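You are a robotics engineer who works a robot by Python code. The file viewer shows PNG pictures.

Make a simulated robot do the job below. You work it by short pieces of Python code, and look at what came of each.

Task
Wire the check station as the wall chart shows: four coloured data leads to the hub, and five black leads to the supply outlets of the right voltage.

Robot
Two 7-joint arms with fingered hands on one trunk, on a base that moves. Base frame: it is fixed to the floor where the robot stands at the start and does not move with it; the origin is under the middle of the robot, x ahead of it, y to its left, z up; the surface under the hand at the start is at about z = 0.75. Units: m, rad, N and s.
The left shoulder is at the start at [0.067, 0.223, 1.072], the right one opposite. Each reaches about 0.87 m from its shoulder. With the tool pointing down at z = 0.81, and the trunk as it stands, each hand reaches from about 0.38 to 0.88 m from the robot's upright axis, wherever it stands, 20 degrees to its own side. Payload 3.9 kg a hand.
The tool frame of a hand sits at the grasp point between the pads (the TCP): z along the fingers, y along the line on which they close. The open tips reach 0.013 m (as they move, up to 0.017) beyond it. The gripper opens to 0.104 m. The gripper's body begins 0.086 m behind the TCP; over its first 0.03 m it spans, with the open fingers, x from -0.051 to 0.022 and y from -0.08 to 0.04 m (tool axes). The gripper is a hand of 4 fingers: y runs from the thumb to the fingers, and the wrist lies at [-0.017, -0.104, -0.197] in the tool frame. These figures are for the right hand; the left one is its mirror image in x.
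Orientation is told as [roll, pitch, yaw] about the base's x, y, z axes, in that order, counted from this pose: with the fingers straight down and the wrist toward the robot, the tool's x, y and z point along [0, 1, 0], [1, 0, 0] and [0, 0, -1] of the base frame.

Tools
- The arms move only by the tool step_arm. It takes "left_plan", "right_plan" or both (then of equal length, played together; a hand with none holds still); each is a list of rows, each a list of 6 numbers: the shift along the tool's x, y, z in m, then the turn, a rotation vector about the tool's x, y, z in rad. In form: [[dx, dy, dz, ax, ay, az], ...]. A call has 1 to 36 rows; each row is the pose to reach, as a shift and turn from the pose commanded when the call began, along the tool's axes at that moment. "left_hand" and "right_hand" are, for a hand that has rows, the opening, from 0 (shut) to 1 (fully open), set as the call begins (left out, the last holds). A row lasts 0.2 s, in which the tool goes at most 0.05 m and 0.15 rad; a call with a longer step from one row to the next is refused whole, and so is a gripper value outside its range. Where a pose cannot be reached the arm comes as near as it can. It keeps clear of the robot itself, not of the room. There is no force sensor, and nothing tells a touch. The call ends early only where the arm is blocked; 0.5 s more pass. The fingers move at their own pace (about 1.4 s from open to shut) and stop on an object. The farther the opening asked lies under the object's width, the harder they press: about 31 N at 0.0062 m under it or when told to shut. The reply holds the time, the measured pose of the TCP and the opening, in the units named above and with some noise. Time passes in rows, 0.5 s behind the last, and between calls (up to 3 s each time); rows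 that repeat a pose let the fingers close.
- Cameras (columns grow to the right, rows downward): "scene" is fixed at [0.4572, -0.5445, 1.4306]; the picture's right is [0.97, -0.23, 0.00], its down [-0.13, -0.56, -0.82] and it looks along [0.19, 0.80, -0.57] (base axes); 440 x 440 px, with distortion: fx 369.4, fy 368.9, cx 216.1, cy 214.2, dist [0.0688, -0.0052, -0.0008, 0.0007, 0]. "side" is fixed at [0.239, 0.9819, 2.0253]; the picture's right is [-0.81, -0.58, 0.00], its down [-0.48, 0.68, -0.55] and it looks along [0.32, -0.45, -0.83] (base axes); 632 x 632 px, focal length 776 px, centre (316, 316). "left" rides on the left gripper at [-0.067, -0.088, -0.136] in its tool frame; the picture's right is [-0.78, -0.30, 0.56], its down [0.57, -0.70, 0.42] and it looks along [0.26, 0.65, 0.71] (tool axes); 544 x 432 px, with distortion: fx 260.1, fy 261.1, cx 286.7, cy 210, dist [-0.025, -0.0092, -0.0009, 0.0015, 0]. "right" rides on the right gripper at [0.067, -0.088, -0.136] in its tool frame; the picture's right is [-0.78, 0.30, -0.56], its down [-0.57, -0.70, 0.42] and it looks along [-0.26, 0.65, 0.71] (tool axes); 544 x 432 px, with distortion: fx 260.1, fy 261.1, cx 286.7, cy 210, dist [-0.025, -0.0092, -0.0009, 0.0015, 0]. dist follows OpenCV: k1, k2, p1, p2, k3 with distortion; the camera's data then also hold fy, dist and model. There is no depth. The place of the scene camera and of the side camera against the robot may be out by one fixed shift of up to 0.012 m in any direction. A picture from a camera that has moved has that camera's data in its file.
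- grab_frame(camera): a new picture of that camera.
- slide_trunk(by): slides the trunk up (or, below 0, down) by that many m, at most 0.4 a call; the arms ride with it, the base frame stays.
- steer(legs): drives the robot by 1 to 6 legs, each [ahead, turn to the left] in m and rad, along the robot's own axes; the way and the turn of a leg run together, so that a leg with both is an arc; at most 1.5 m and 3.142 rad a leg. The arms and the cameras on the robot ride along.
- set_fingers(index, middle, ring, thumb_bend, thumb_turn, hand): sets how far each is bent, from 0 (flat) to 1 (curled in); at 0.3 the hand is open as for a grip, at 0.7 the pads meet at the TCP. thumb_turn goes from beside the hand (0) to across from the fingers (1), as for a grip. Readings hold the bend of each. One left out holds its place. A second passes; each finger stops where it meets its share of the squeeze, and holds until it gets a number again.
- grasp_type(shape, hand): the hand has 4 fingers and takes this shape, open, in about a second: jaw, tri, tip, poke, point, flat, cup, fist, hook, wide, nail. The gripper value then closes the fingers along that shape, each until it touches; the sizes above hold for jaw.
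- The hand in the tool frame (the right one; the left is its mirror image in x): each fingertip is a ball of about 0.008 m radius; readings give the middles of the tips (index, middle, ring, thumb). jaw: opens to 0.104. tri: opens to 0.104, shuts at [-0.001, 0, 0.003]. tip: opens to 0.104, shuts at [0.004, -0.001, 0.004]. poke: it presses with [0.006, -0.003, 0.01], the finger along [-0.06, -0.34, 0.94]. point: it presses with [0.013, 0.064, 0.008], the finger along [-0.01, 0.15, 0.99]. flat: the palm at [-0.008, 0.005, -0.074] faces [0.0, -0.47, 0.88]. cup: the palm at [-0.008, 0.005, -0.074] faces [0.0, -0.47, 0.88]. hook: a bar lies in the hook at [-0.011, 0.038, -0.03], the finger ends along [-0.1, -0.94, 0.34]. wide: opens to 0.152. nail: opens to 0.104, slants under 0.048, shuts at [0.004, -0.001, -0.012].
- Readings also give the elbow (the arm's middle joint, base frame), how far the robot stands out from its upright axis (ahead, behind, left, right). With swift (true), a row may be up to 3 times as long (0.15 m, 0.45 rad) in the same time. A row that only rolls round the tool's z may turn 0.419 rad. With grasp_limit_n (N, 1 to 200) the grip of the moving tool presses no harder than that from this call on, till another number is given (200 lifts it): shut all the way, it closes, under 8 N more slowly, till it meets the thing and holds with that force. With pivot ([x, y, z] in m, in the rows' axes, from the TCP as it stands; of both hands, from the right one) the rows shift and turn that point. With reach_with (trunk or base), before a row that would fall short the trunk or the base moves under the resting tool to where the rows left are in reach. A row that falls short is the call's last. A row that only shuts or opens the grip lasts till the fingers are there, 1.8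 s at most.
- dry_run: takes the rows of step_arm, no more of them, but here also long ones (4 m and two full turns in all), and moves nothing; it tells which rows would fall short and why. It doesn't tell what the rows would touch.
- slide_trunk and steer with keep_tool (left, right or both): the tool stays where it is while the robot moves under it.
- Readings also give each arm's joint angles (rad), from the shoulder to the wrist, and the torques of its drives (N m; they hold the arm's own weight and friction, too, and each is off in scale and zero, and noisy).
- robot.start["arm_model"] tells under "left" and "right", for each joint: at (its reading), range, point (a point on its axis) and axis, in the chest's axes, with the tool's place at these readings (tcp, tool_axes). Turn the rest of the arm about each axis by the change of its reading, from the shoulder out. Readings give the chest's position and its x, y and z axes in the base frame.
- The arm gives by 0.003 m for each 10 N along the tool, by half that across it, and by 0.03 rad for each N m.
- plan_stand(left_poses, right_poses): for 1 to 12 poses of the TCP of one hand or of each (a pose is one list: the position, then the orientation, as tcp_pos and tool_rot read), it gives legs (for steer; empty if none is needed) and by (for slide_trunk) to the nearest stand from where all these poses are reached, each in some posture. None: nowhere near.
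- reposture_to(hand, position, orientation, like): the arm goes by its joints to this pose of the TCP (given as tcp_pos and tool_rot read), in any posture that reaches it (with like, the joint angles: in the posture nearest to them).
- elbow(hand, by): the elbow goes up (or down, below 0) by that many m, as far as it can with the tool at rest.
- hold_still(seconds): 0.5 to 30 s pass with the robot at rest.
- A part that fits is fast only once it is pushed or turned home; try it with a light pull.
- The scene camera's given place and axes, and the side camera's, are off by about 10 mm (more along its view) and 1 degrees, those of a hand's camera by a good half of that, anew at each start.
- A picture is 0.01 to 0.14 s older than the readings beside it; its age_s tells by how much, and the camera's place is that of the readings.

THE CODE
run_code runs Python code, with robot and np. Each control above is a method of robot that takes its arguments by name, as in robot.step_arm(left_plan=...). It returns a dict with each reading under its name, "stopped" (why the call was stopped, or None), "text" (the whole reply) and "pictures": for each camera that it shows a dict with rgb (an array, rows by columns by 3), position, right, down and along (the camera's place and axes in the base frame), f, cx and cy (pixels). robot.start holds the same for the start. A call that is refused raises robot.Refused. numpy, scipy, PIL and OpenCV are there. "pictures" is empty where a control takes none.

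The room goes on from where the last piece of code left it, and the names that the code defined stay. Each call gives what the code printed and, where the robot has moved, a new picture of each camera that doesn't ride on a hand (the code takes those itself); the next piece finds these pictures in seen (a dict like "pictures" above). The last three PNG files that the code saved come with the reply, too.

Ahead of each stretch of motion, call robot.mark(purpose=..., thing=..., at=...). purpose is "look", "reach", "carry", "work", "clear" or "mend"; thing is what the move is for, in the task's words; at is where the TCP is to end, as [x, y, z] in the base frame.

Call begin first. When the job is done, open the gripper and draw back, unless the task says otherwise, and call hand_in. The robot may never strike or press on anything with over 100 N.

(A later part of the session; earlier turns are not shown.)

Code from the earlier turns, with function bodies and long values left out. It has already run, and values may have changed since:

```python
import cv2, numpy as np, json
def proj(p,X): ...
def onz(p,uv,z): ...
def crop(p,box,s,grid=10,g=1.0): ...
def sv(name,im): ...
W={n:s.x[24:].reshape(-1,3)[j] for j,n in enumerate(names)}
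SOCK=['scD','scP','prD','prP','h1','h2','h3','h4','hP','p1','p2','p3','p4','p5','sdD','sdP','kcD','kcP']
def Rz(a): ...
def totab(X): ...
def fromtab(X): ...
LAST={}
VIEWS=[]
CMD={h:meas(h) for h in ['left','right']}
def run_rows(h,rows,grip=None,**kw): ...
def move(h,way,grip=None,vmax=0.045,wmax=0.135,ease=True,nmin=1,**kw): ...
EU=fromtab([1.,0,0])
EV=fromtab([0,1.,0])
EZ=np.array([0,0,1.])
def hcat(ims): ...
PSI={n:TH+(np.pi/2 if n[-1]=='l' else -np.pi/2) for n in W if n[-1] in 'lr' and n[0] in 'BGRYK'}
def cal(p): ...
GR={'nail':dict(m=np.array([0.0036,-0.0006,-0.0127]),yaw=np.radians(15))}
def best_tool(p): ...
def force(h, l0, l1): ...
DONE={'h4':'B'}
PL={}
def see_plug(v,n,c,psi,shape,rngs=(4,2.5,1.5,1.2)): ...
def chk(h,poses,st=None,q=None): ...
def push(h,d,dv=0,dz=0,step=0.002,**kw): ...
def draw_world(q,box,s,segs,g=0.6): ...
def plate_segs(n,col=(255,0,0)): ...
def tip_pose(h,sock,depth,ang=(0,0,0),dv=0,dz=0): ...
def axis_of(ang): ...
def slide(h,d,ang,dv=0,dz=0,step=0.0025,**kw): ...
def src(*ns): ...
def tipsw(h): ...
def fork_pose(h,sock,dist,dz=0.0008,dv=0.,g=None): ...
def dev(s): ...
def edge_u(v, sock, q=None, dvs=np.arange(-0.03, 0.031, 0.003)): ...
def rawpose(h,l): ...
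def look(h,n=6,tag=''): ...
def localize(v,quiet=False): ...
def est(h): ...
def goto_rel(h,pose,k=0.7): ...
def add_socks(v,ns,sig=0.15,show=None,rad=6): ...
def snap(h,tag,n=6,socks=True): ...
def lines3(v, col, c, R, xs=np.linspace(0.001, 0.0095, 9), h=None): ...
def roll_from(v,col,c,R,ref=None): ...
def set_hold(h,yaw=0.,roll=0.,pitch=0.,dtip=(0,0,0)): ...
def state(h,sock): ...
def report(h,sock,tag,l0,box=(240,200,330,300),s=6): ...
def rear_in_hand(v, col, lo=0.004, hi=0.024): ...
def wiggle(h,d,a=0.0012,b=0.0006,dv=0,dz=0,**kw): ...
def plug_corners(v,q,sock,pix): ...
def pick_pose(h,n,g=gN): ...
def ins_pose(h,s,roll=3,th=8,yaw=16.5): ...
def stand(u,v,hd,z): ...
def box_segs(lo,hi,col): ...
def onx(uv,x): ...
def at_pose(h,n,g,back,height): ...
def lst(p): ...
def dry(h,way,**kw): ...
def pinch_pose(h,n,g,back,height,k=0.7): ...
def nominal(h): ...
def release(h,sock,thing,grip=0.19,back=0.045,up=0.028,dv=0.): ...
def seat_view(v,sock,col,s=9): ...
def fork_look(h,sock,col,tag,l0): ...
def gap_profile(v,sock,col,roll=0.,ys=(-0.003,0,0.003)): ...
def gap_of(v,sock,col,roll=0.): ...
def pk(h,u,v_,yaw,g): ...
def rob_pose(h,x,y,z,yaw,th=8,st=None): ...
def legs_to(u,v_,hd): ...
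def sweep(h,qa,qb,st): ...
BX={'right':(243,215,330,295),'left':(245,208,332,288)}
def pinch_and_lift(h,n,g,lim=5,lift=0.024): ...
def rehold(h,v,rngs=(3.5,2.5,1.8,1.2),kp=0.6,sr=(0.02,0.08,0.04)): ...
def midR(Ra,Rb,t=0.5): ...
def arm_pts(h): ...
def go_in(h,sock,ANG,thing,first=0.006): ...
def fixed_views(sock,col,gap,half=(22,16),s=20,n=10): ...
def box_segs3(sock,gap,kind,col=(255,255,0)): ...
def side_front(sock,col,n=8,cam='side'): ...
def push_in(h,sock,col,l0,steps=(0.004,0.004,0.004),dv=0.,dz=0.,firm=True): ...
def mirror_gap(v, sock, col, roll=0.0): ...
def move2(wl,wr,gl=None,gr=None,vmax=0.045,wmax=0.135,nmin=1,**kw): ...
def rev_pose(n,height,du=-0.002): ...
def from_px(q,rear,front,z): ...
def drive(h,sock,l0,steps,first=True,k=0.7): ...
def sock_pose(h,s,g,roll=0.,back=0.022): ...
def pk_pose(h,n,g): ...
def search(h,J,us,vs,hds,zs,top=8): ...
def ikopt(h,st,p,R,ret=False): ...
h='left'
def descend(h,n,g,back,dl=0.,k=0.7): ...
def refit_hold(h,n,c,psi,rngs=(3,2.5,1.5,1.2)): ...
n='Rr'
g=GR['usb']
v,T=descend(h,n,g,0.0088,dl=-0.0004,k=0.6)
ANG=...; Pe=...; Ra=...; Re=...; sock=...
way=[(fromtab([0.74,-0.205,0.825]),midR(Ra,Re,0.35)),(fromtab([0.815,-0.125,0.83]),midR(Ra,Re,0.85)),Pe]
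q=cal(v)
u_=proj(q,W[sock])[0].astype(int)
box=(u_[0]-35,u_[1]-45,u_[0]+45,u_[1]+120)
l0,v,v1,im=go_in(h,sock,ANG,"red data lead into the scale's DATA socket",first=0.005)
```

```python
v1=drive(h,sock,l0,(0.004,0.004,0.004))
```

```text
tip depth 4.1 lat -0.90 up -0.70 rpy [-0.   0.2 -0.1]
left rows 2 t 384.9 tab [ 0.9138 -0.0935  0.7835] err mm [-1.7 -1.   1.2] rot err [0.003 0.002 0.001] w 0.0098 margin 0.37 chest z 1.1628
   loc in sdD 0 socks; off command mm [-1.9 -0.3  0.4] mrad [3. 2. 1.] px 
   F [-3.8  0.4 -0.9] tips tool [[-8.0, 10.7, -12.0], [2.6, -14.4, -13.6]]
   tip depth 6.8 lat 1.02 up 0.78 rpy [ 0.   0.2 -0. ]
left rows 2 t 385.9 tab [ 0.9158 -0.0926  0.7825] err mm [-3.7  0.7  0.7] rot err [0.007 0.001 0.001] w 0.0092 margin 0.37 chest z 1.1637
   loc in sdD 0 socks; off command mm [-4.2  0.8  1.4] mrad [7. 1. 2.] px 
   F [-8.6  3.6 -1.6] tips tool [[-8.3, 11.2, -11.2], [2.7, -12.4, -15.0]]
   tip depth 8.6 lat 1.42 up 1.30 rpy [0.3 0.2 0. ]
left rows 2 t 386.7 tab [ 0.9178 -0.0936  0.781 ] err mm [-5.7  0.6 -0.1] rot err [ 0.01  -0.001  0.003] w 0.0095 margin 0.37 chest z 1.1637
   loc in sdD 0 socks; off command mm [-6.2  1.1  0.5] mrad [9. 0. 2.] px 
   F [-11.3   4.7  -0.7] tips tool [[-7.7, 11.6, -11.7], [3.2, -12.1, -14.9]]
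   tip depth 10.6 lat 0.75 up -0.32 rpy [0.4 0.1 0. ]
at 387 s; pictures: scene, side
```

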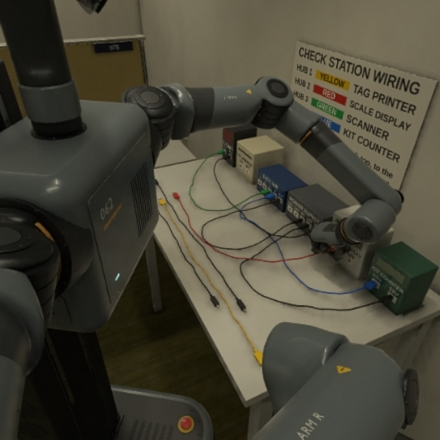

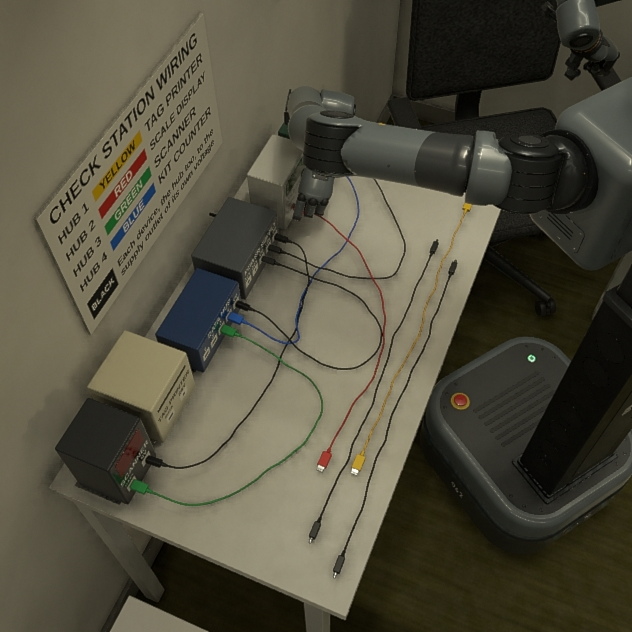

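```python
push(h,0.0035,dv=0.0006,step=0.0018); v1,im=report(h,sock,'in '+sock,l0)
sv('a.png',fixed_views(sock,'R',0.0008))
```

```text
left rows 2 t 387.6 tab [ 0.9207 -0.0932  0.7812] err mm [-6.3  0.5  0.1] rot err [ 0.008 -0.001  0.001] w 0.0091 margin 0.37 chest z 1.1636
   loc in sdD 0 socks; off command mm [-5.4  1.2  0.9] mrad [ 6. -1.  2.] px 
   F [-9.8  4.2 -1. ] tips tool [[-8.2, 10.8, -11.9], [4.5, -11.9, -16.0]]
   tip depth 14.9 lat 1.41 up 0.11 rpy [0.2 0.1 0. ]
at 388 s; pictures: scene, side, a.png
```

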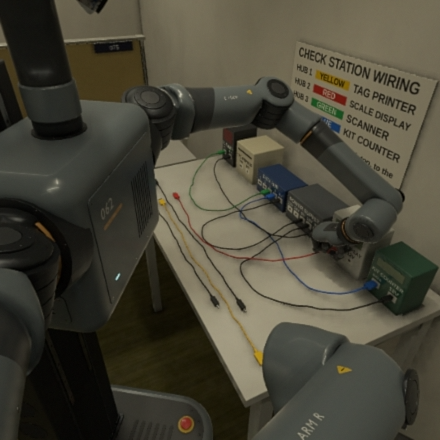

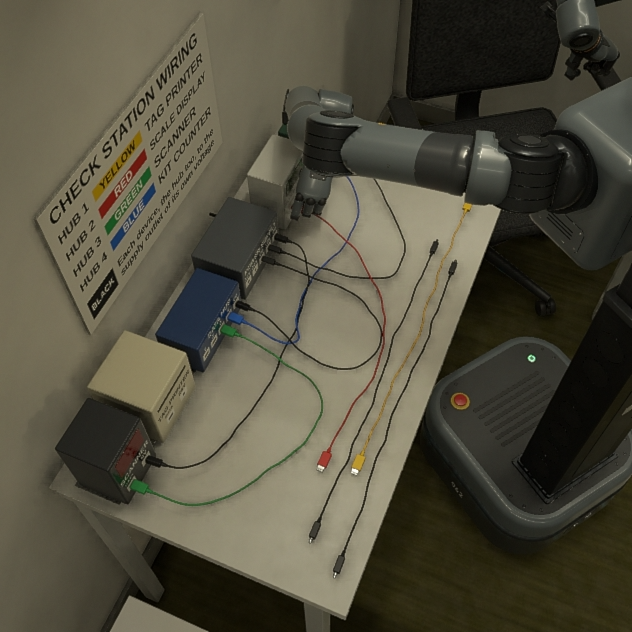

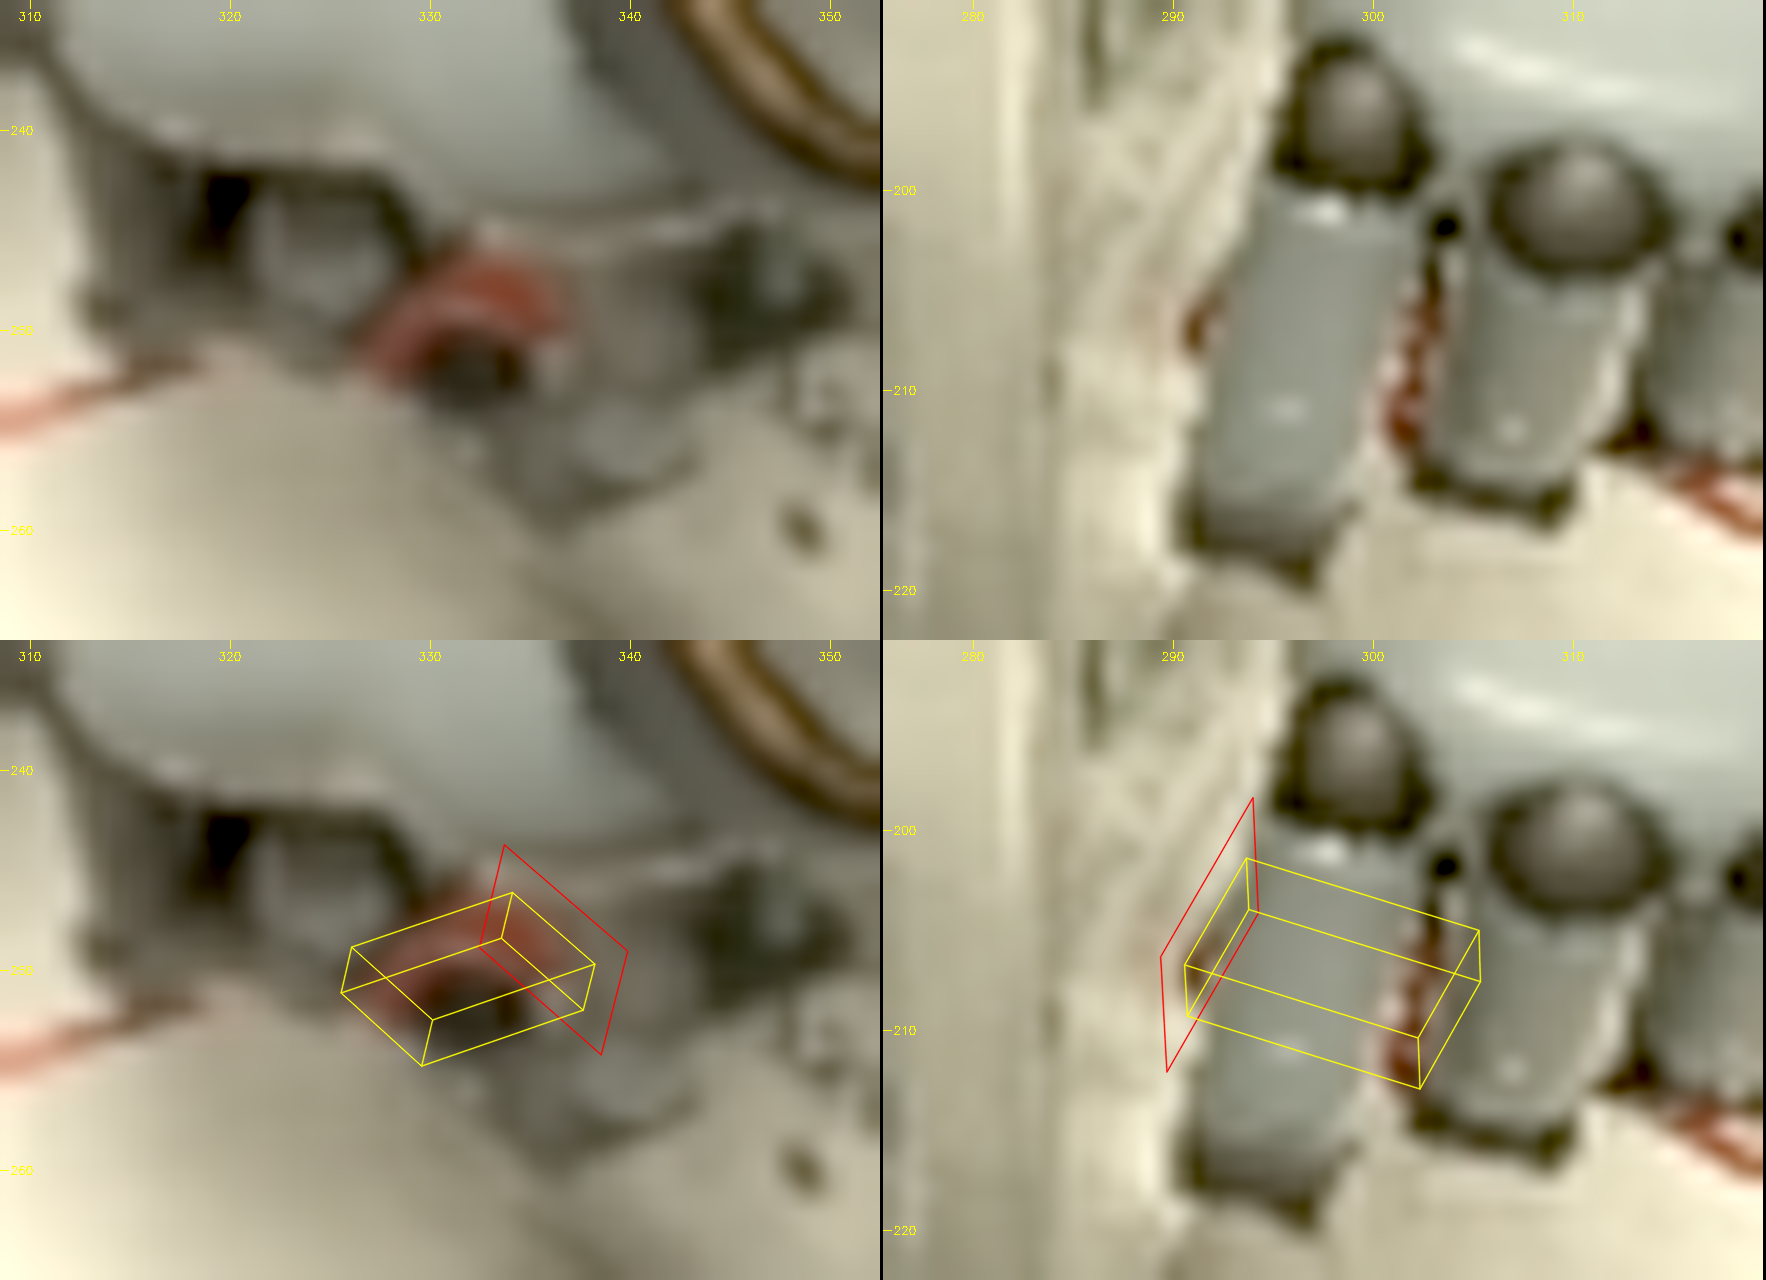

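```python
push(h,0.0028,step=0.0015); v1,im=report(h,sock,'in '+sock,l0)
e=(CMD[h][0]-est(h)[0])@EU
push(h,-e-0.0006,step=0.003); print(force(h,l0,LAST))
DONE[sock]='R'
v=release(h,sock,"red data lead",grip=0.225,back=0.072,up=0.03)
mirror_gap(v,sock,'R'); gap_of(v,sock,'R'); sv('a.png',seat_view(v,sock,'R')); sv('b.png',v['rgb'])
```

```text
left rows 2 t 388.2 tab [ 0.9239 -0.0934  0.7802] err mm [-5.9  0.2 -0.9] rot err [0.007 0.001 0.003] w 0.0081 margin 0.37 chest z 1.1636
   loc in sdD 0 socks; off command mm [-6.1  1.   0.1] mrad [7. 1. 3.] px 
   F [-12.5   3.4  -2. ] tips tool [[-7.9, 11.1, -11.3], [7.0, -10.6, -16.1]]
   tip depth 17.0 lat 1.27 up -0.76 rpy [0.3 0.2 0.1]
left rows 3 t 389.1 tab [ 0.9222 -0.0935  0.7811] err mm [-0.9  0.1  0. ] rot err [ 0.004 -0.003  0.001] w 0.0082 margin 0.37 chest z 1.1634
[-3.4  3.3 -1.5]
left rows 1 t 390.6 tab [ 0.9234 -0.0969  0.7815] err mm [ 0.3 -3.2  0.4] rot err [0.003 0.002 0.   ] w 0.0245 margin 0.37 chest z 1.1625
left rows 6 t 392.1 tab [ 0.8518 -0.0952  0.812 ] err mm [ 0.6 -1.5  0.9] rot err [0.002 0.    0.   ] w 0.0242 margin 0.32 chest z 1.1625
    sdP(x) [-0.3 -1. ]
   loc after sdD 0 socks; off command mm [ 0.9 -1.1  0.6] mrad [ 2. -1. -0.] px 
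   sdD: front 2.7 mirror -2.2 view 10.2 deg -> gap 2.00
   sdD front 2.4 rear 29.8
at 392 s; pictures: scene, side, a.png, b.png
```

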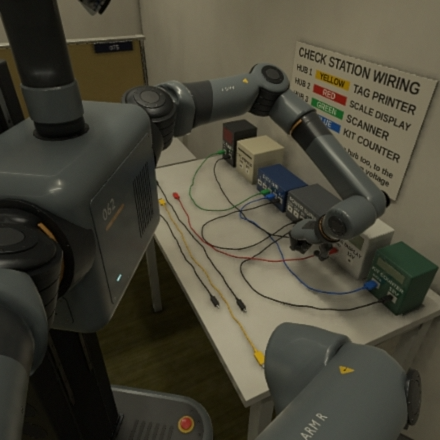

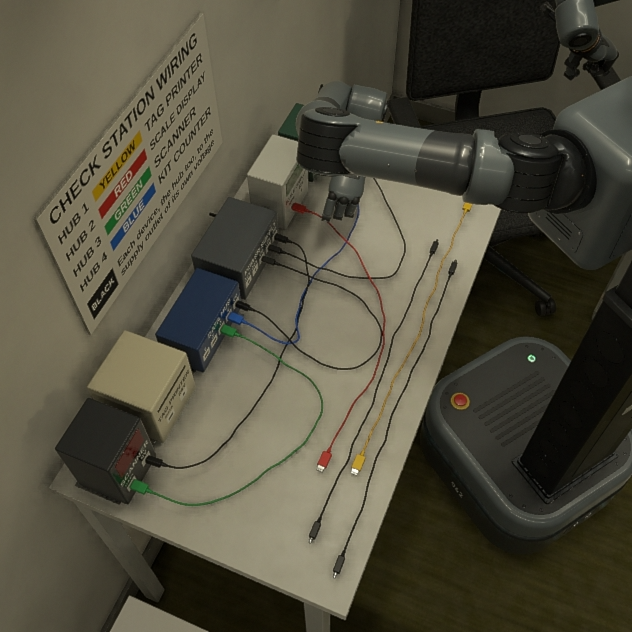

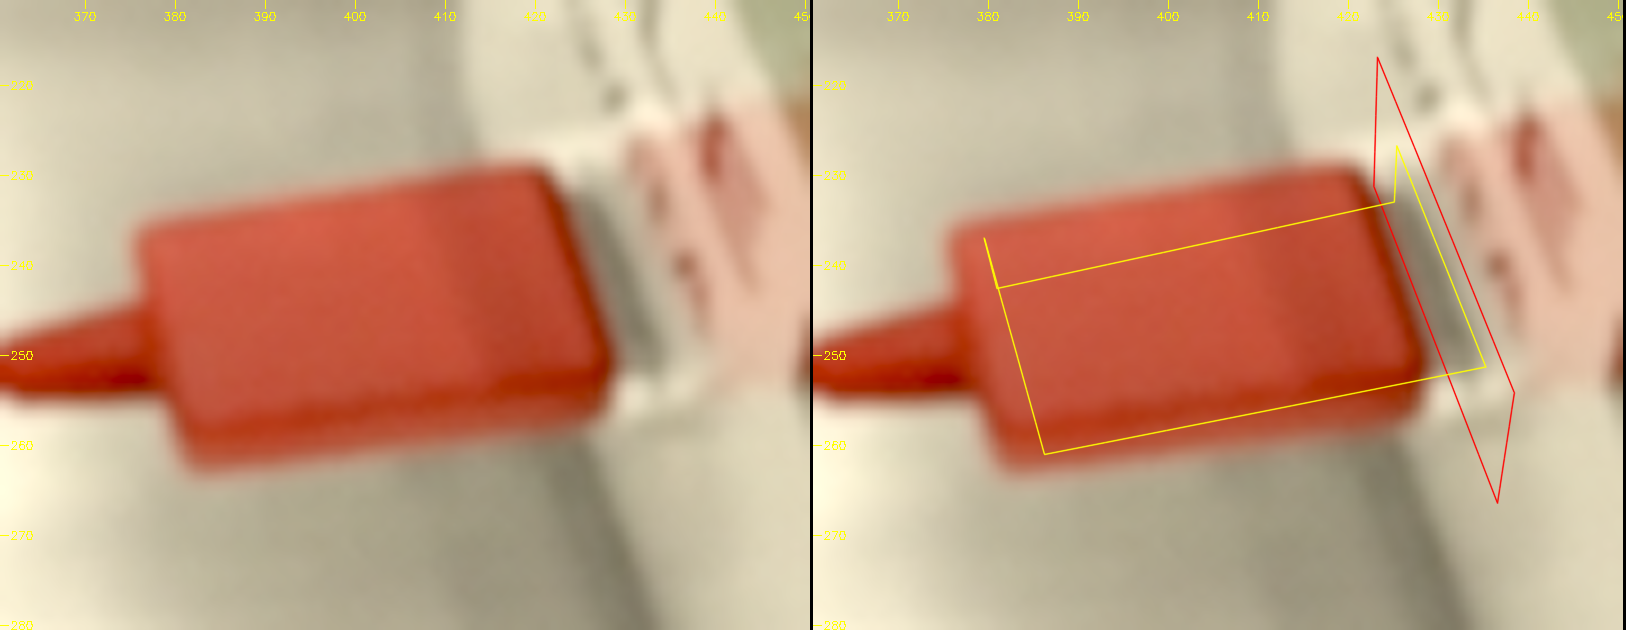

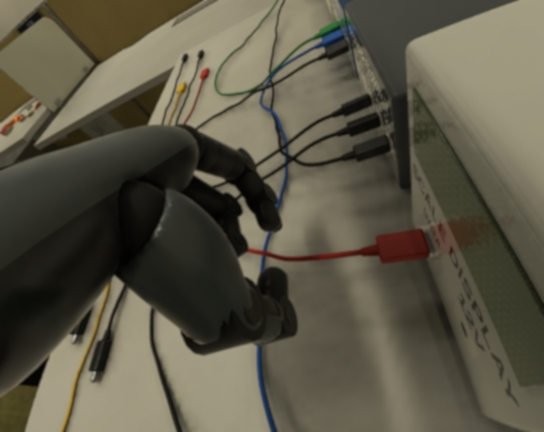

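```python
for i,x in enumerate(VIEWS):
    if 'fork' in x['tag'] or 'home' in x['tag']:
        hh=x['hand']; s_=[s for s in SOCK if s in x['tag']][0]; tp,tR=best_tool(x); T=totab(tp+x['tips'][[0,3]]@tR.T-W[s_])
        print(i,x['tag'],hh,'t',x['log']['clock'],'w',x['log'][hh+'_width'],np.round(T*1e3,1).tolist(),'cmd-est',np.round(totab(x['cmd'][0]-tp)*1e3,1))
Pf=fork_pose(h,sock,0.042,0.0008,0.0012); print(np.round(totab(Pf[0]),4),chk(h,[Pf,(Pf[0]+EU*0.016,Pf[1])]))
cam=Pf[0]+EU*0.008+Pf[1]@np.array([-0.067,-0.088,-0.136]); print('camera',np.round(totab(cam),3))
```

```text
Traceback (most recent call last):
  File "code237", line 4, in <module>
    print(i,x['tag'],hh,'t',x['log']['clock'],'w',x['log'][hh+'_width'],np.round(T*1e3,1).tolist(),'cmd-est',np.round(totab(x['cmd'][0]-tp)*1e3,1))
                                                                                                                            ~^^^^^^^
KeyError: 'cmd'
at 392 s; pictures: none, as the robot has not moved
```

```python
for i,x in enumerate(VIEWS):
    if 'fork' in x['tag'] or 'home' in x['tag']:
        try:
            hh=x['hand']; s_=[s for s in SOCK if s in x['tag']][0]; tp,tR=best_tool(x); T=totab(tp+x['tips'][[0,3]]@tR.T-W[s_])
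            print(i,x['tag'],hh,np.round(T*1e3,1).tolist(),'w',x['log'][hh+'_width'] if 'log' in x else None,'cmd-est',np.round(totab(x['cmd'][0]-tp)*1e3,1) if 'cmd' in x else None)
        except Exception as e: print(i,x['tag'],e)
Pf=fork_pose(h,sock,0.042,0.0008,0.0012); print(np.round(totab(Pf[0]),4),chk(h,[Pf,(Pf[0]+EU*0.016,Pf[1])]))
cam=Pf[0]+EU*0.008+Pf[1]@np.array([-0.067,-0.088,-0.136]); print('camera',np.round(totab(cam),3))
ii=[i for i,x in enumerate(VIEWS) if x['tag'] in ('fork h4','fork2 h4','fork4 h4','fork h3 e','home h3')]
sv('a.png',hcat([crop(VIEWS[i],(225,215,325,295),4,10,0.6) for i in ii[:5]]))
```

```text
16 home h4 right [[-21.3, -13.7, 5.0], [-22.7, 15.1, 5.3]] w 0.009 cmd-est None
17 home2 h4 right [[-16.9, -15.0, 4.6], [-18.4, 13.9, 4.9]] w 0.009 cmd-est None
20 fork h4 right [[-40.2, -11.1, 2.4], [-41.2, 12.4, 3.1]] w 0.0088 cmd-est None
21 fork2 h4 right [[-33.4, -12.6, 1.8], [-37.1, 13.5, 1.2]] w 0.008 cmd-est None
22 fork3 h4 right [[-30.4, -20.8, 0.0], [-37.9, 0.2, 1.6]] w 0.0029 cmd-est None
23 fork4 h4 right [[-29.6, -16.3, 0.9], [-36.7, 2.8, 3.1]] w 0.0017 cmd-est None
57 fork blue list index out of range
58 fork blue list index out of range
59 fork blue list index out of range
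60 fork blue list index out of range
61 fork blue list index out of range
75 fork h3 right [[-43.5, -17.6, 3.9], [-39.8, 19.1, -0.2]] w 0.0202 cmd-est [ 0.2  0.2 -0.3]
76 fork h3 b right [[-47.4, -8.6, -3.7], [-46.9, 11.1, -6.4]] w 0.0053 cmd-est [ 0.3 -0.3 -0.4]
77 fork h3 c right [[-41.5, -11.9, -6.8], [-41.9, 11.5, -10.1]] w 0.0057 cmd-est [ 3.2 -0.3  0.2]
78 fork h3 d right [[-41.0, -12.6, -0.7], [-42.3, 9.9, -2.6]] w 0.0047 cmd-est [4.1 1.3 0.7]
79 fork h3 e right [[-40.2, -11.4, 1.7], [-40.5, 11.0, -1.7]] w 0.0066 cmd-est [5.3 1.7 0.8]
80 fork h3 e right [[-36.7, -10.6, 1.0], [-36.9, 11.9, -2.5]] w 0.006 cmd-est [5.7 1.3 1.5]
81 home h3 right [[-36.0, -9.2, 2.5], [-34.9, 12.7, -2.1]] w 0.0067 cmd-est [9.8 0.7 0.8]
93 home scP right [[-16.9, -10.7, 0.5], [-21.0, 12.7, 6.0]] w 0.0034 cmd-est [ 7.2 -1.4 -1.9]
96 fork scP right [[-41.7, -7.2, 3.2], [-42.3, 11.2, 3.7]] w 0.0029 cmd-est [ 1.8 -0.6 -0.9]
97 fork scP right [[-35.6, -8.1, 1.3], [-36.1, 11.6, 4.5]] w 0.0044 cmd-est [ 4.5 -0.5 -1.4]
98 fork scP right [[-36.4, -9.4, 1.4], [-36.1, 13.1, 2.4]] w 0.0062 cmd-est [ 8.8 -1.2 -0.8]
99 fork scP right [[-36.6, -8.7, 2.0], [-35.8, 14.5, 4.0]] w 0.0041 cmd-est [10.5 -2.1 -2.4]
117 fork kcD left [[-36.6, 8.2, 2.7], [-37.6, -9.6, 2.2]] w 0.0052 cmd-est [ 7.8  0.7 -0.8]
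118 fork kcD left [[-36.3, 9.4, 2.9], [-35.7, -11.5, 3.9]] w 0.0067 cmd-est [ 9.2  1.6 -1.9]
119 fork kcD left [[-38.3, 9.4, 2.8], [-38.5, -10.3, 4.0]] w 0.0034 cmd-est [ 0.3  0.4 -2.1]
[ 0.9003 -0.095   0.7778] [0.46, 0.46]
camera [ 0.94  -0.156  0.939]
at 392 s; pictures: none, as the robot has not moved
```

```python
Pf=goto_rel(h,fork_pose(h,sock,0.0435,0.0008,0.0008),0.5)
robot.mark(purpose='work',thing="press the red plug home in the scale",at=lst(Pf[0]+EU*0.008))
move(h,[(Pf[0]+EZ*0.02-EU*0.004,Pf[1]),Pf],grip=0.14,vmax=0.015)
l0=LAST; v,im=fork_look(h,sock,'R','fork '+sock,l0); sv('a.png',im); sv('b.png',v['rgb'])
```

```text
left rows 6 t 393.8 tab [ 0.9    -0.0952  0.7785] err mm [ 1.7 -0.4  1. ] rot err [0.002 0.001 0.002] w 0.0147 margin 0.42 chest z 1.1625
   loc fork sdD 0 socks; off command mm [ 0.8 -1.   1. ] mrad [2. 3. 3.] px 
   F [0. 0. 0.] [[-45.6, 14.7, 1.2], [-39.7, -16.5, 2.2]]
at 394 s; pictures: scene, side, a.png, b.png
```

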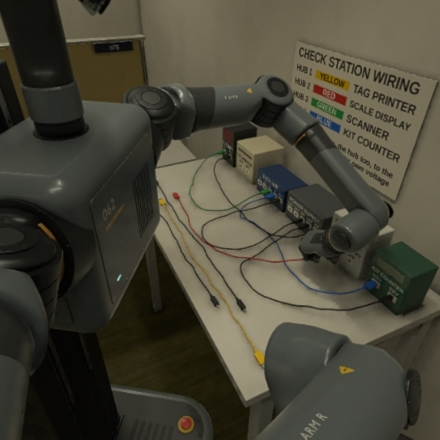

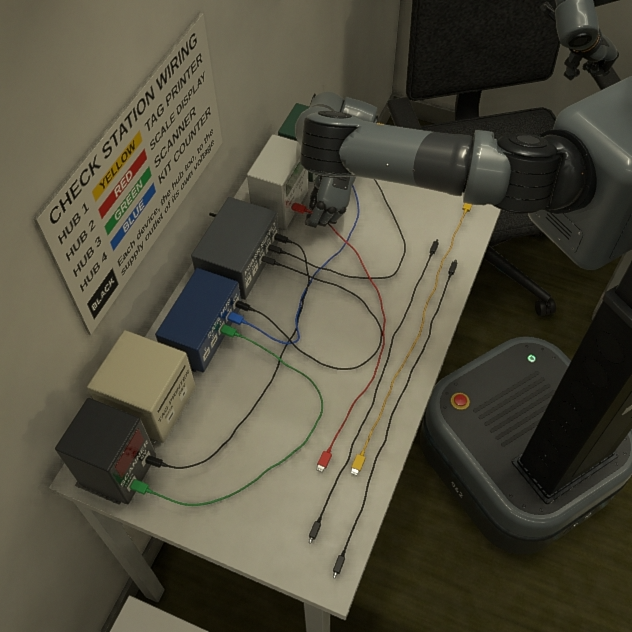

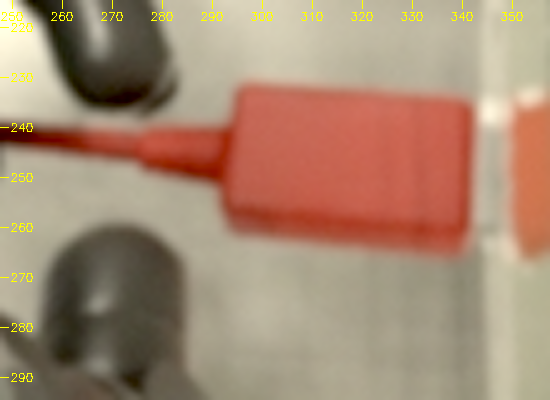

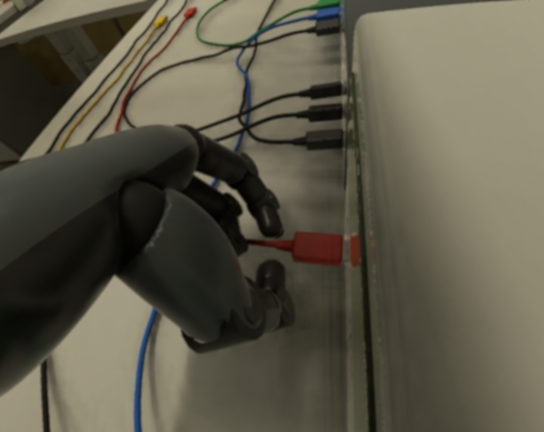

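```python
p0,Ra=CMD[h]
move(h,[(p0+EV*0.002+EU*0.001,Ra),(p0+EV*0.002+EU*0.013,Ra)],grip=0.05,vmax=0.0026,ease=False)
v,im=fork_look(h,sock,'R','fork '+sock,l0); sv('a.png',im)
```

```text
left rows 6 t 395.6 tab [ 0.9071 -0.0937  0.7781] err mm [-4.2 -0.9  0.6] rot err [0.003 0.004 0.005] w 0.0031 margin 0.42 chest z 1.162
   loc fork sdD 0 socks; off command mm [-4.1 -1.   0.6] mrad [2. 5. 4.] px 
   F [-9.1  0.3 -1.3] [[-35.3, 9.9, 1.7], [-36.3, -8.3, 1.2]]
at 396 s; pictures: scene, side, a.png
```

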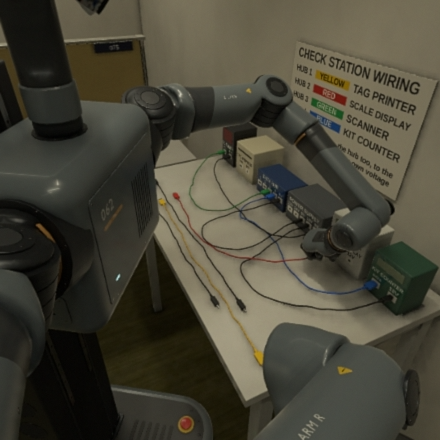

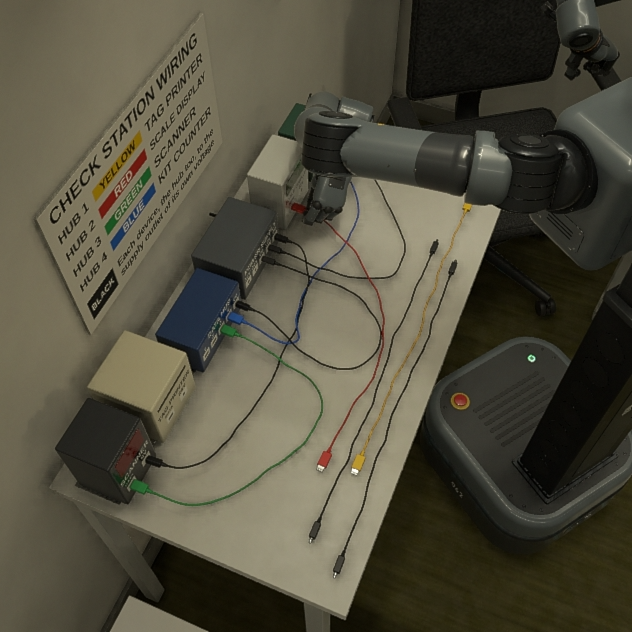

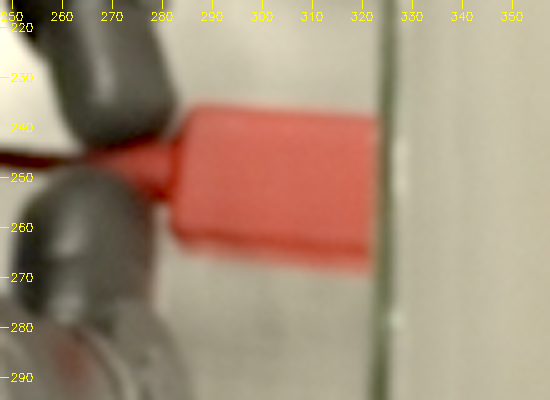

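```python
push(h,0.004,step=0.002); v,im=fork_look(h,sock,'R','fork '+sock,l0); sv('c.png',im)
p0,Ra=CMD[h]; robot.mark(purpose='clear',thing='red data lead',at=lst(p0-EU*0.06+EZ*0.035))
push(h,-0.010,step=0.004)
p0,Ra=CMD[h]; run_rows(h,[[0.]*6],grip=0.2)
move(h,[(p0-EU*0.006+EZ*0.018,Ra),(p0-EU*0.035+EZ*0.035,Ra)],vmax=0.02)
v=snap(h,'after '+sock); mirror_gap(v,sock,'R'); gap_of(v,sock,'R'); sv('a.png',seat_view(v,sock,'R')); sv('b.png',v['rgb'])
```

```text
left rows 2 t 396.5 tab [ 0.9069 -0.0942  0.7789] err mm [-8.4 -1.4  1.4] rot err [0.003 0.005 0.007] w 0.0036 margin 0.42 chest z 1.1626
   loc fork sdD 0 socks; off command mm [-8.3 -1.3  1.7] mrad [3. 7. 4.] px 
   F [-15.6  -0.6  -1.1] [[-35.0, 11.0, 2.3], [-36.6, -8.0, 3.0]]
left rows 3 t 397.4 tab [ 0.9066 -0.095   0.7789] err mm [ 1.3 -2.1  1.4] rot err [0.001 0.001 0.002] w 0.0033 margin 0.42 chest z 1.163
left rows 1 t 398.7 tab [ 0.9064 -0.0948  0.7787] err mm [ 1.  -2.   1.2] rot err [0.001 0.003 0.004] w 0.0228 margin 0.42 chest z 1.163
left rows 4 t 399.9 tab [ 0.8719 -0.094   0.8119] err mm [ 1.6 -1.2 -0.6] rot err [0.001 0.003 0.004] w 0.0223 margin 0.35 chest z 1.163
    sdP(x) [ 3.5 -0.2]
   loc after sdD 0 socks; off command mm [ 2.  -0.7  0. ] mrad [1. 4. 2.] px 
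   sdD: front 0.1 mirror -2.5 view 10.7 deg -> gap 0.83
   sdD front -0.2 rear 27.0
at 400 s; pictures: scene, side, c.png, a.png, b.png
```

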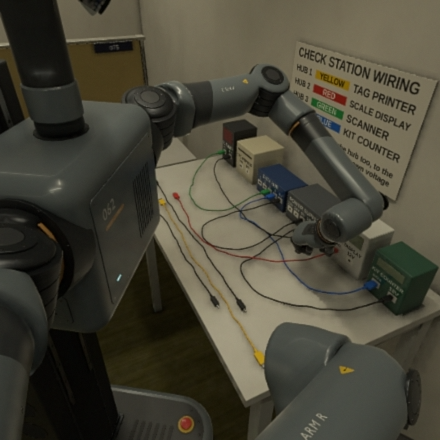

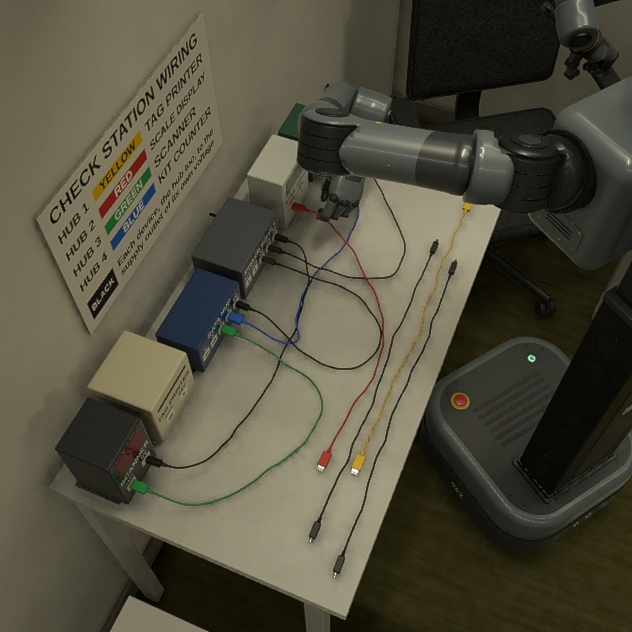

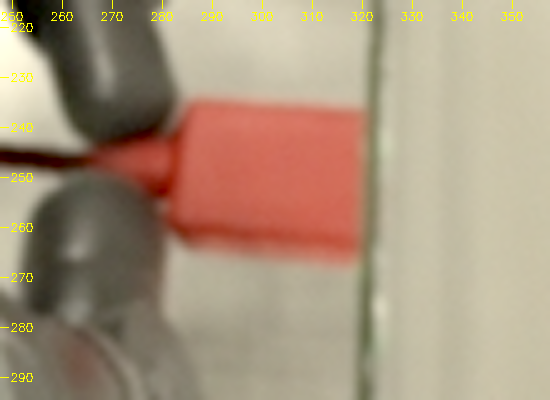

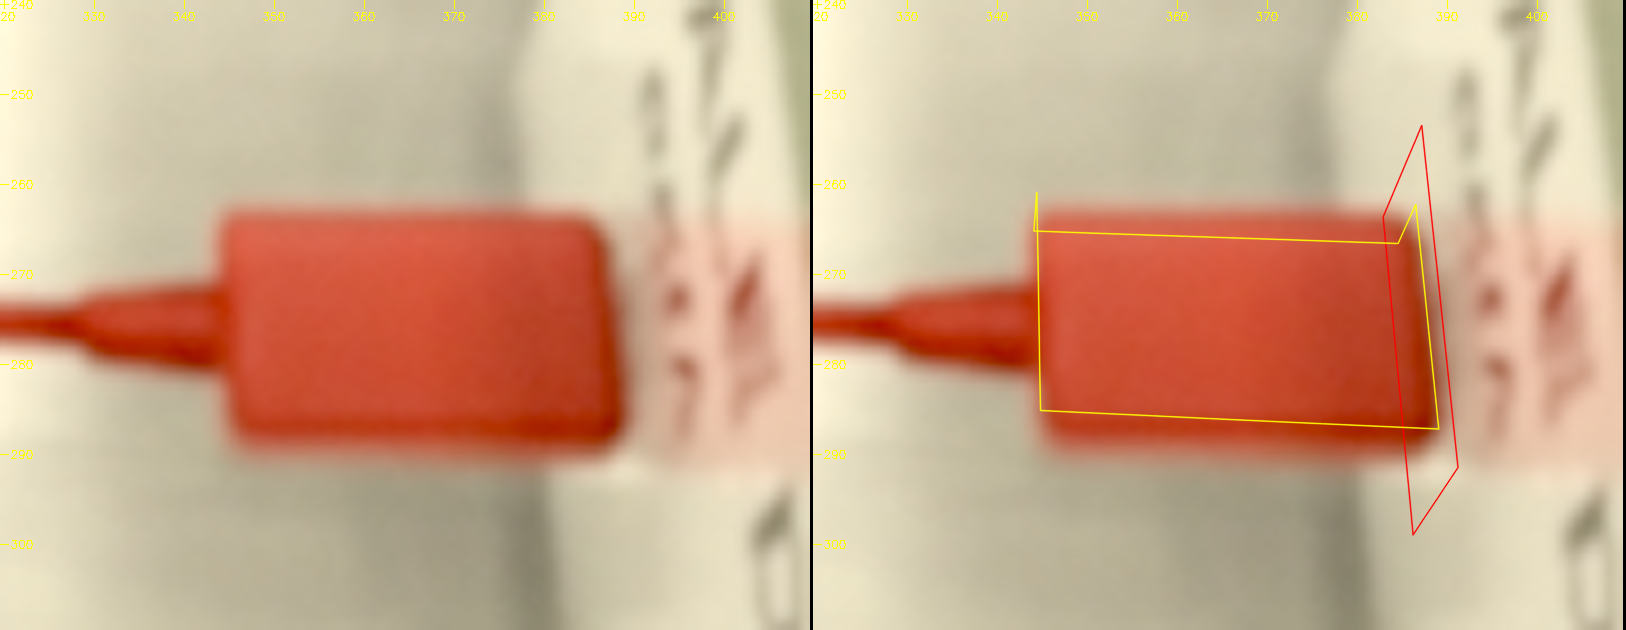

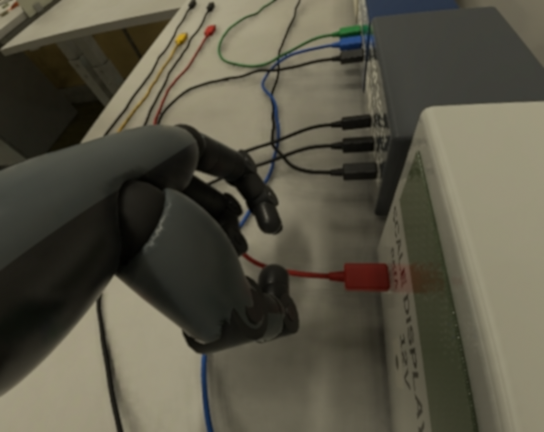

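```python
n='K4r'; g=dict(GR['bar'],th=np.radians(12)); PL[n]=(W[n].copy(),PSI[n]); Pk=at_pose(h,n,g,0.009,0.028); p0,Ra=CMD[h]
way=[(fromtab([0.76,-0.12,0.835]),midR(Ra,Pk[1],0.45)),(Pk[0]+EZ*0.022+EU*0.015,midR(Ra,Pk[1],0.95)),Pk]; print(chk(h,way)); r=dry(h,way+[at_pose(h,n,g,0.009,0.007)])
if 'every row' in r['text']:
    robot.mark(purpose='reach',thing='black lead for the printer, right plug',at=lst(Pk[0]))
    move(h,way,grip=0.2)
    v=snap(h,'over '+n); c,psi,im=see_plug(v,n,*PL[n],'nail',rngs=(6,4,2.5,1.5,1.2)); sv('a.png',im); sv('b.png',v['rgb'])
    q=cal(v); f=v['flt']; yl=np.argwhere((f[...,0]>2.2*f[...,2])&(f[...,0]>80)&(f[...,1]>0.6*f[...,0])); P=(onz(q,yl[:,::-1].astype(float),0.752)-c)@Rz(psi); k=(np.abs(P[:,0])<0.025); print('yellow lateral',np.round(np.percentile(P[k,1],[5,50,95])*1e3,1) if k.any() else None)
```

```text
[0.35, 0.12, 0.17]
dry: every row is in reach | left fingertips at the last pose, as now bent (base frame): [[0.666, 0.03, 0.757], [0.635, 0.042, 0.786], [0.622, 0.058, 0.79], [0.63, 0.018, 0.757]]
left rows 14 t 403.3 tab [ 0.637  -0.1209  0.7651] err mm [ 0.1 -2.   0.4] rot err [ 0.004 -0.001  0.003] w 0.0223 margin 0.1 chest z 1.1656
   loc over K4r 0 socks; off command mm [ 0.4 -1.4  0.3] mrad [3. 1. 3.] px 
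   plug K4r [ 0.6356 -0.1295  0.7553] moved [0.2 0.4] yaw -89.7 (69, 0.04, [0.7, -0.7]) tips [[-8.4, 19.9, 23.6], [-4.8, -17.8, 22.0]]
yellow lateral [-33.3 -31.2 -28.9]
at 403 s; pictures: scene, side, a.png, b.png
```

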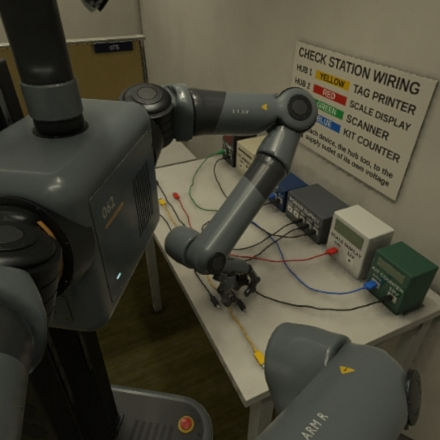

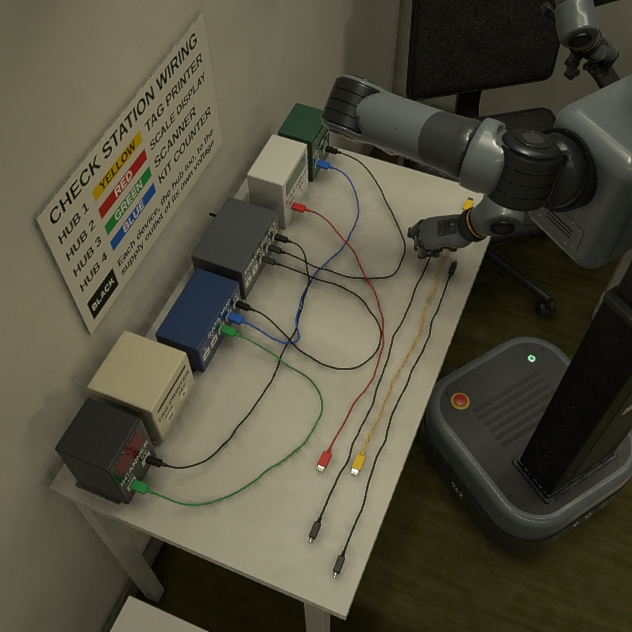

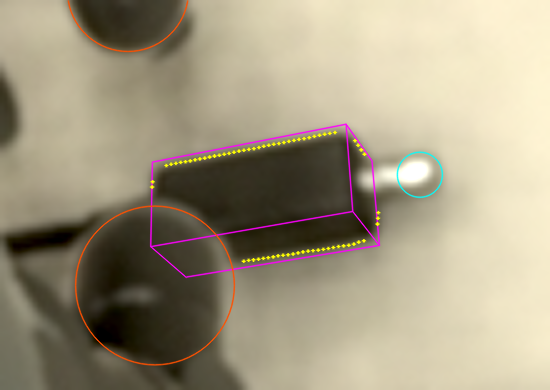

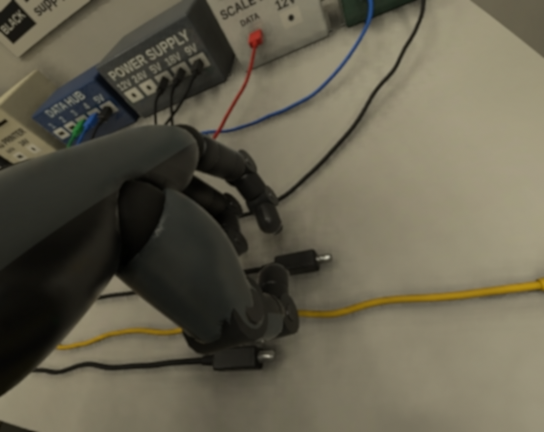

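```python
v,T=descend(h,n,g,0.0085,dl=-0.001)
if T[:,2].max()<0.0075:
    im=pinch_and_lift(h,n,g); sv('a.png',im)
    sock='p2'; ANG=(0,0,-25)
    Pe=tip_pose(h,sock,-0.06,ANG,dz=0.002); p0,Ra=CMD[h]; Re=Pe[1]; Rf=tip_pose(h,sock,-0.05,(0,0,0))[1]
    way=[(fromtab([0.73,-0.08,0.835]),midR(Ra,Rf,0.4)),(fromtab([0.815,0.015,0.86]),midR(Ra,Re,0.8)),(fromtab([0.843,0.078,0.825]),Re),Pe]
    print(chk(h,way+[tip_pose(h,sock,0.014,ANG)])); dry(h,way+[tip_pose(h,sock,0.02,ANG)])
else: sv('a.png',crop(v,BX[h],6,10,0.6)); sv('b.png',v['rgb'])
```

```text
left rows 4 t 404.5 tab [ 0.6356 -0.1185  0.7437] err mm [-0.1 -0.4  0.4] rot err [ 0.003  0.004 -0.003] w 0.022 margin 0.16 chest z 1.1649
   loc down K4r 0 socks; off command mm [ 0.  -1.3  0.9] mrad [ 3.  4. -2.] px 
   plug K4r [ 0.6355 -0.1297  0.7553] moved [-0.2 -0.3] yaw -90.2 (82, 0.09, [0.2, -0.9]) tips [[-9.7, 18.5, 2.7], [-6.4, -18.9, 2.0]]
left rows 1 t 406.0 tab [ 0.6357 -0.1186  0.7438] err mm [-0.  -0.5  0.5] rot err [ 0.002  0.001 -0.002] w 0.0075 margin 0.16 chest z 1.1648
   loc pinch K4r 0 socks; off command mm [ 0.1 -1.3  0.9] mrad [ 3.  3. -1.] px 
   plug K4r [ 0.6324 -0.1298  0.7553] moved [-3.1 -0.1] yaw -91.2 (46, 0.06, [0.4, -0.8]) tips [[-8.2, 12.2, 2.3], [-7.3, -12.3, 3.5]]
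pinch K4r shift mm [-0.01  0.   -0.01] rot deg [ 0.   0.1 -0. ] dim [-0.  -1.3] [(46, 0.05)] tip moved [-0.01  0.   -0.05]
left rows 4 t 407.3 tab [ 0.6375 -0.1199  0.7676] err mm [ 1.7 -1.9  0.3] rot err [ 0.003  0.    -0.002] w 0.0058 margin 0.1 chest z 1.1648
   loc lift K4r 0 socks; off command mm [ 1.  -1.5 -0.4] mrad [ 4.  1. -1.] px 
lift K4r shift mm [ 0.4  -0.04 -0.09] rot deg [ 0.   1.  -1.3] dim [-0.3 -1.6] [(46, 0.06)] tip moved [ 0.33 -0.77 -0.67]
   in hand: pinch moved [ 0.39 -0.08 -0.01] tip turned [ 0.   -0.48 -1.01] fit rpy [-0.   1.  -1.3]
   tips [[-7.9, 7.8, -12.0], [-1.2, -15.7, -14.7]] [[-8.3, 6.9, -11.2], [-0.2, -15.0, -13.1]]
[0.14, 0.28, 0.5, 0.59, 0.83]
dry: every row is in reach | left fingertips at the last pose, as now bent (base frame): [[0.883, 0.304, 0.786], [0.861, 0.296, 0.826], [0.845, 0.285, 0.833], [0.888, 0.283, 0.797]]
at 407 s; pictures: scene, side, a.png
```

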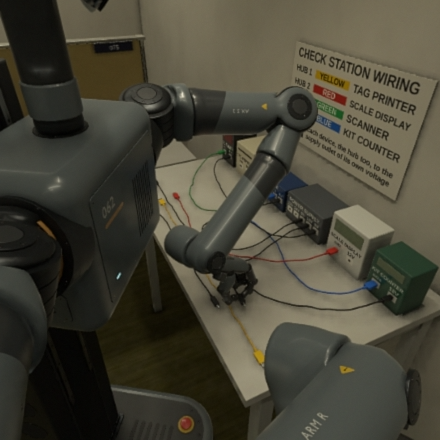

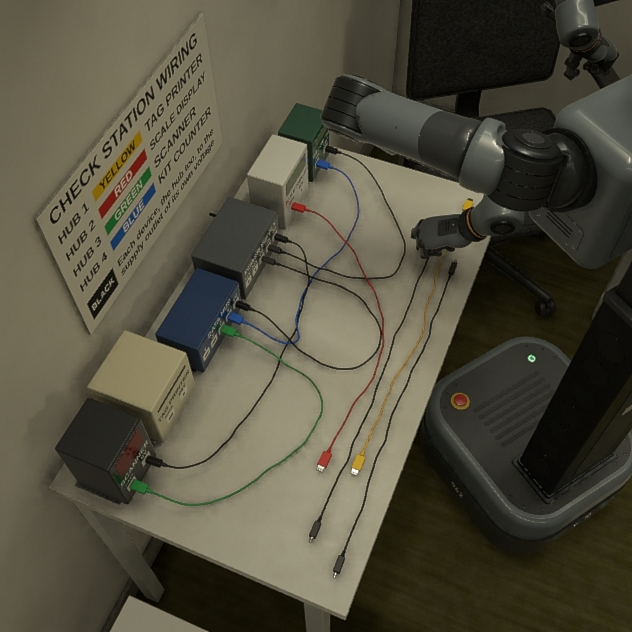

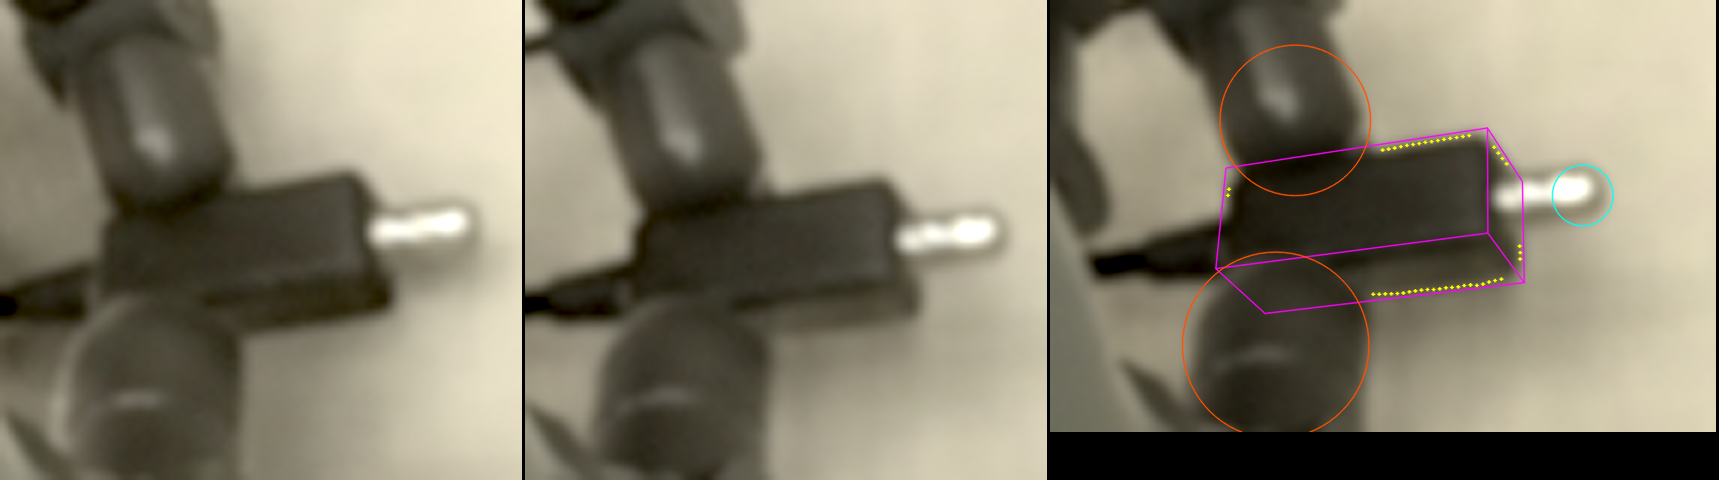

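```python
robot.mark(purpose='carry',thing="printer's black lead to the 24V outlet",at=lst(Pe[0]))
move(h,way,grip=0,grasp_limit_n=14,vmax=0.035)
v=snap(h,'before '+sock); im=rehold(h,v,kp=0.8,rngs=(5,3.5,2.5,1.8,1.2)); state(h,sock); sv('a.png',v['rgb']); sv('b.png',im); print(np.round(v['tips'][[0,3]]*1e3,1))
mirror_gap(v,'p3','K',-25); mirror_gap(v,'p4','K',-20)
```

```text
left rows 16 t 411.0 tab [0.8459 0.0821 0.7805] err mm [-1.  -2.6 -0. ] rot err [ 0.001  0.002 -0.001] w 0.0049 margin 0.41 chest z 1.1617
    p1 [2.5 1. ] | p2(x) [2.6 0.8]
   loc before p2 1 socks; off command mm [ 0.1 -0.6 -0.4] mrad [ 2.  1. -0.] px 0.19
before p2 shift mm [-0.56 -0.13 -0.06] rot deg [ 0.  -0.7 -0.4] dim [-0.6 -1.4] [(46, 0.07)] tip moved [-0.52 -0.37  0.35]
   in hand: pinch moved [-0.09 -0.22 -0.02] tip turned [ 0.   -0.48 -1.02] fit rpy [-0.   1.  -1.3]
   tip depth -60.3 lat -0.80 up 1.56 rpy [-24.9   0.1  -0. ]
[[ -8.3   6.9 -11.2]
 [  0.8 -13.5 -13.9]]
   p3: front 1.3 mirror -1.2 view 13.3 deg -> gap 0.84
   p4: front 0.8 mirror -1.1 view 13.3 deg -> gap 0.54
at 411 s; pictures: scene, side, a.png, b.png
```

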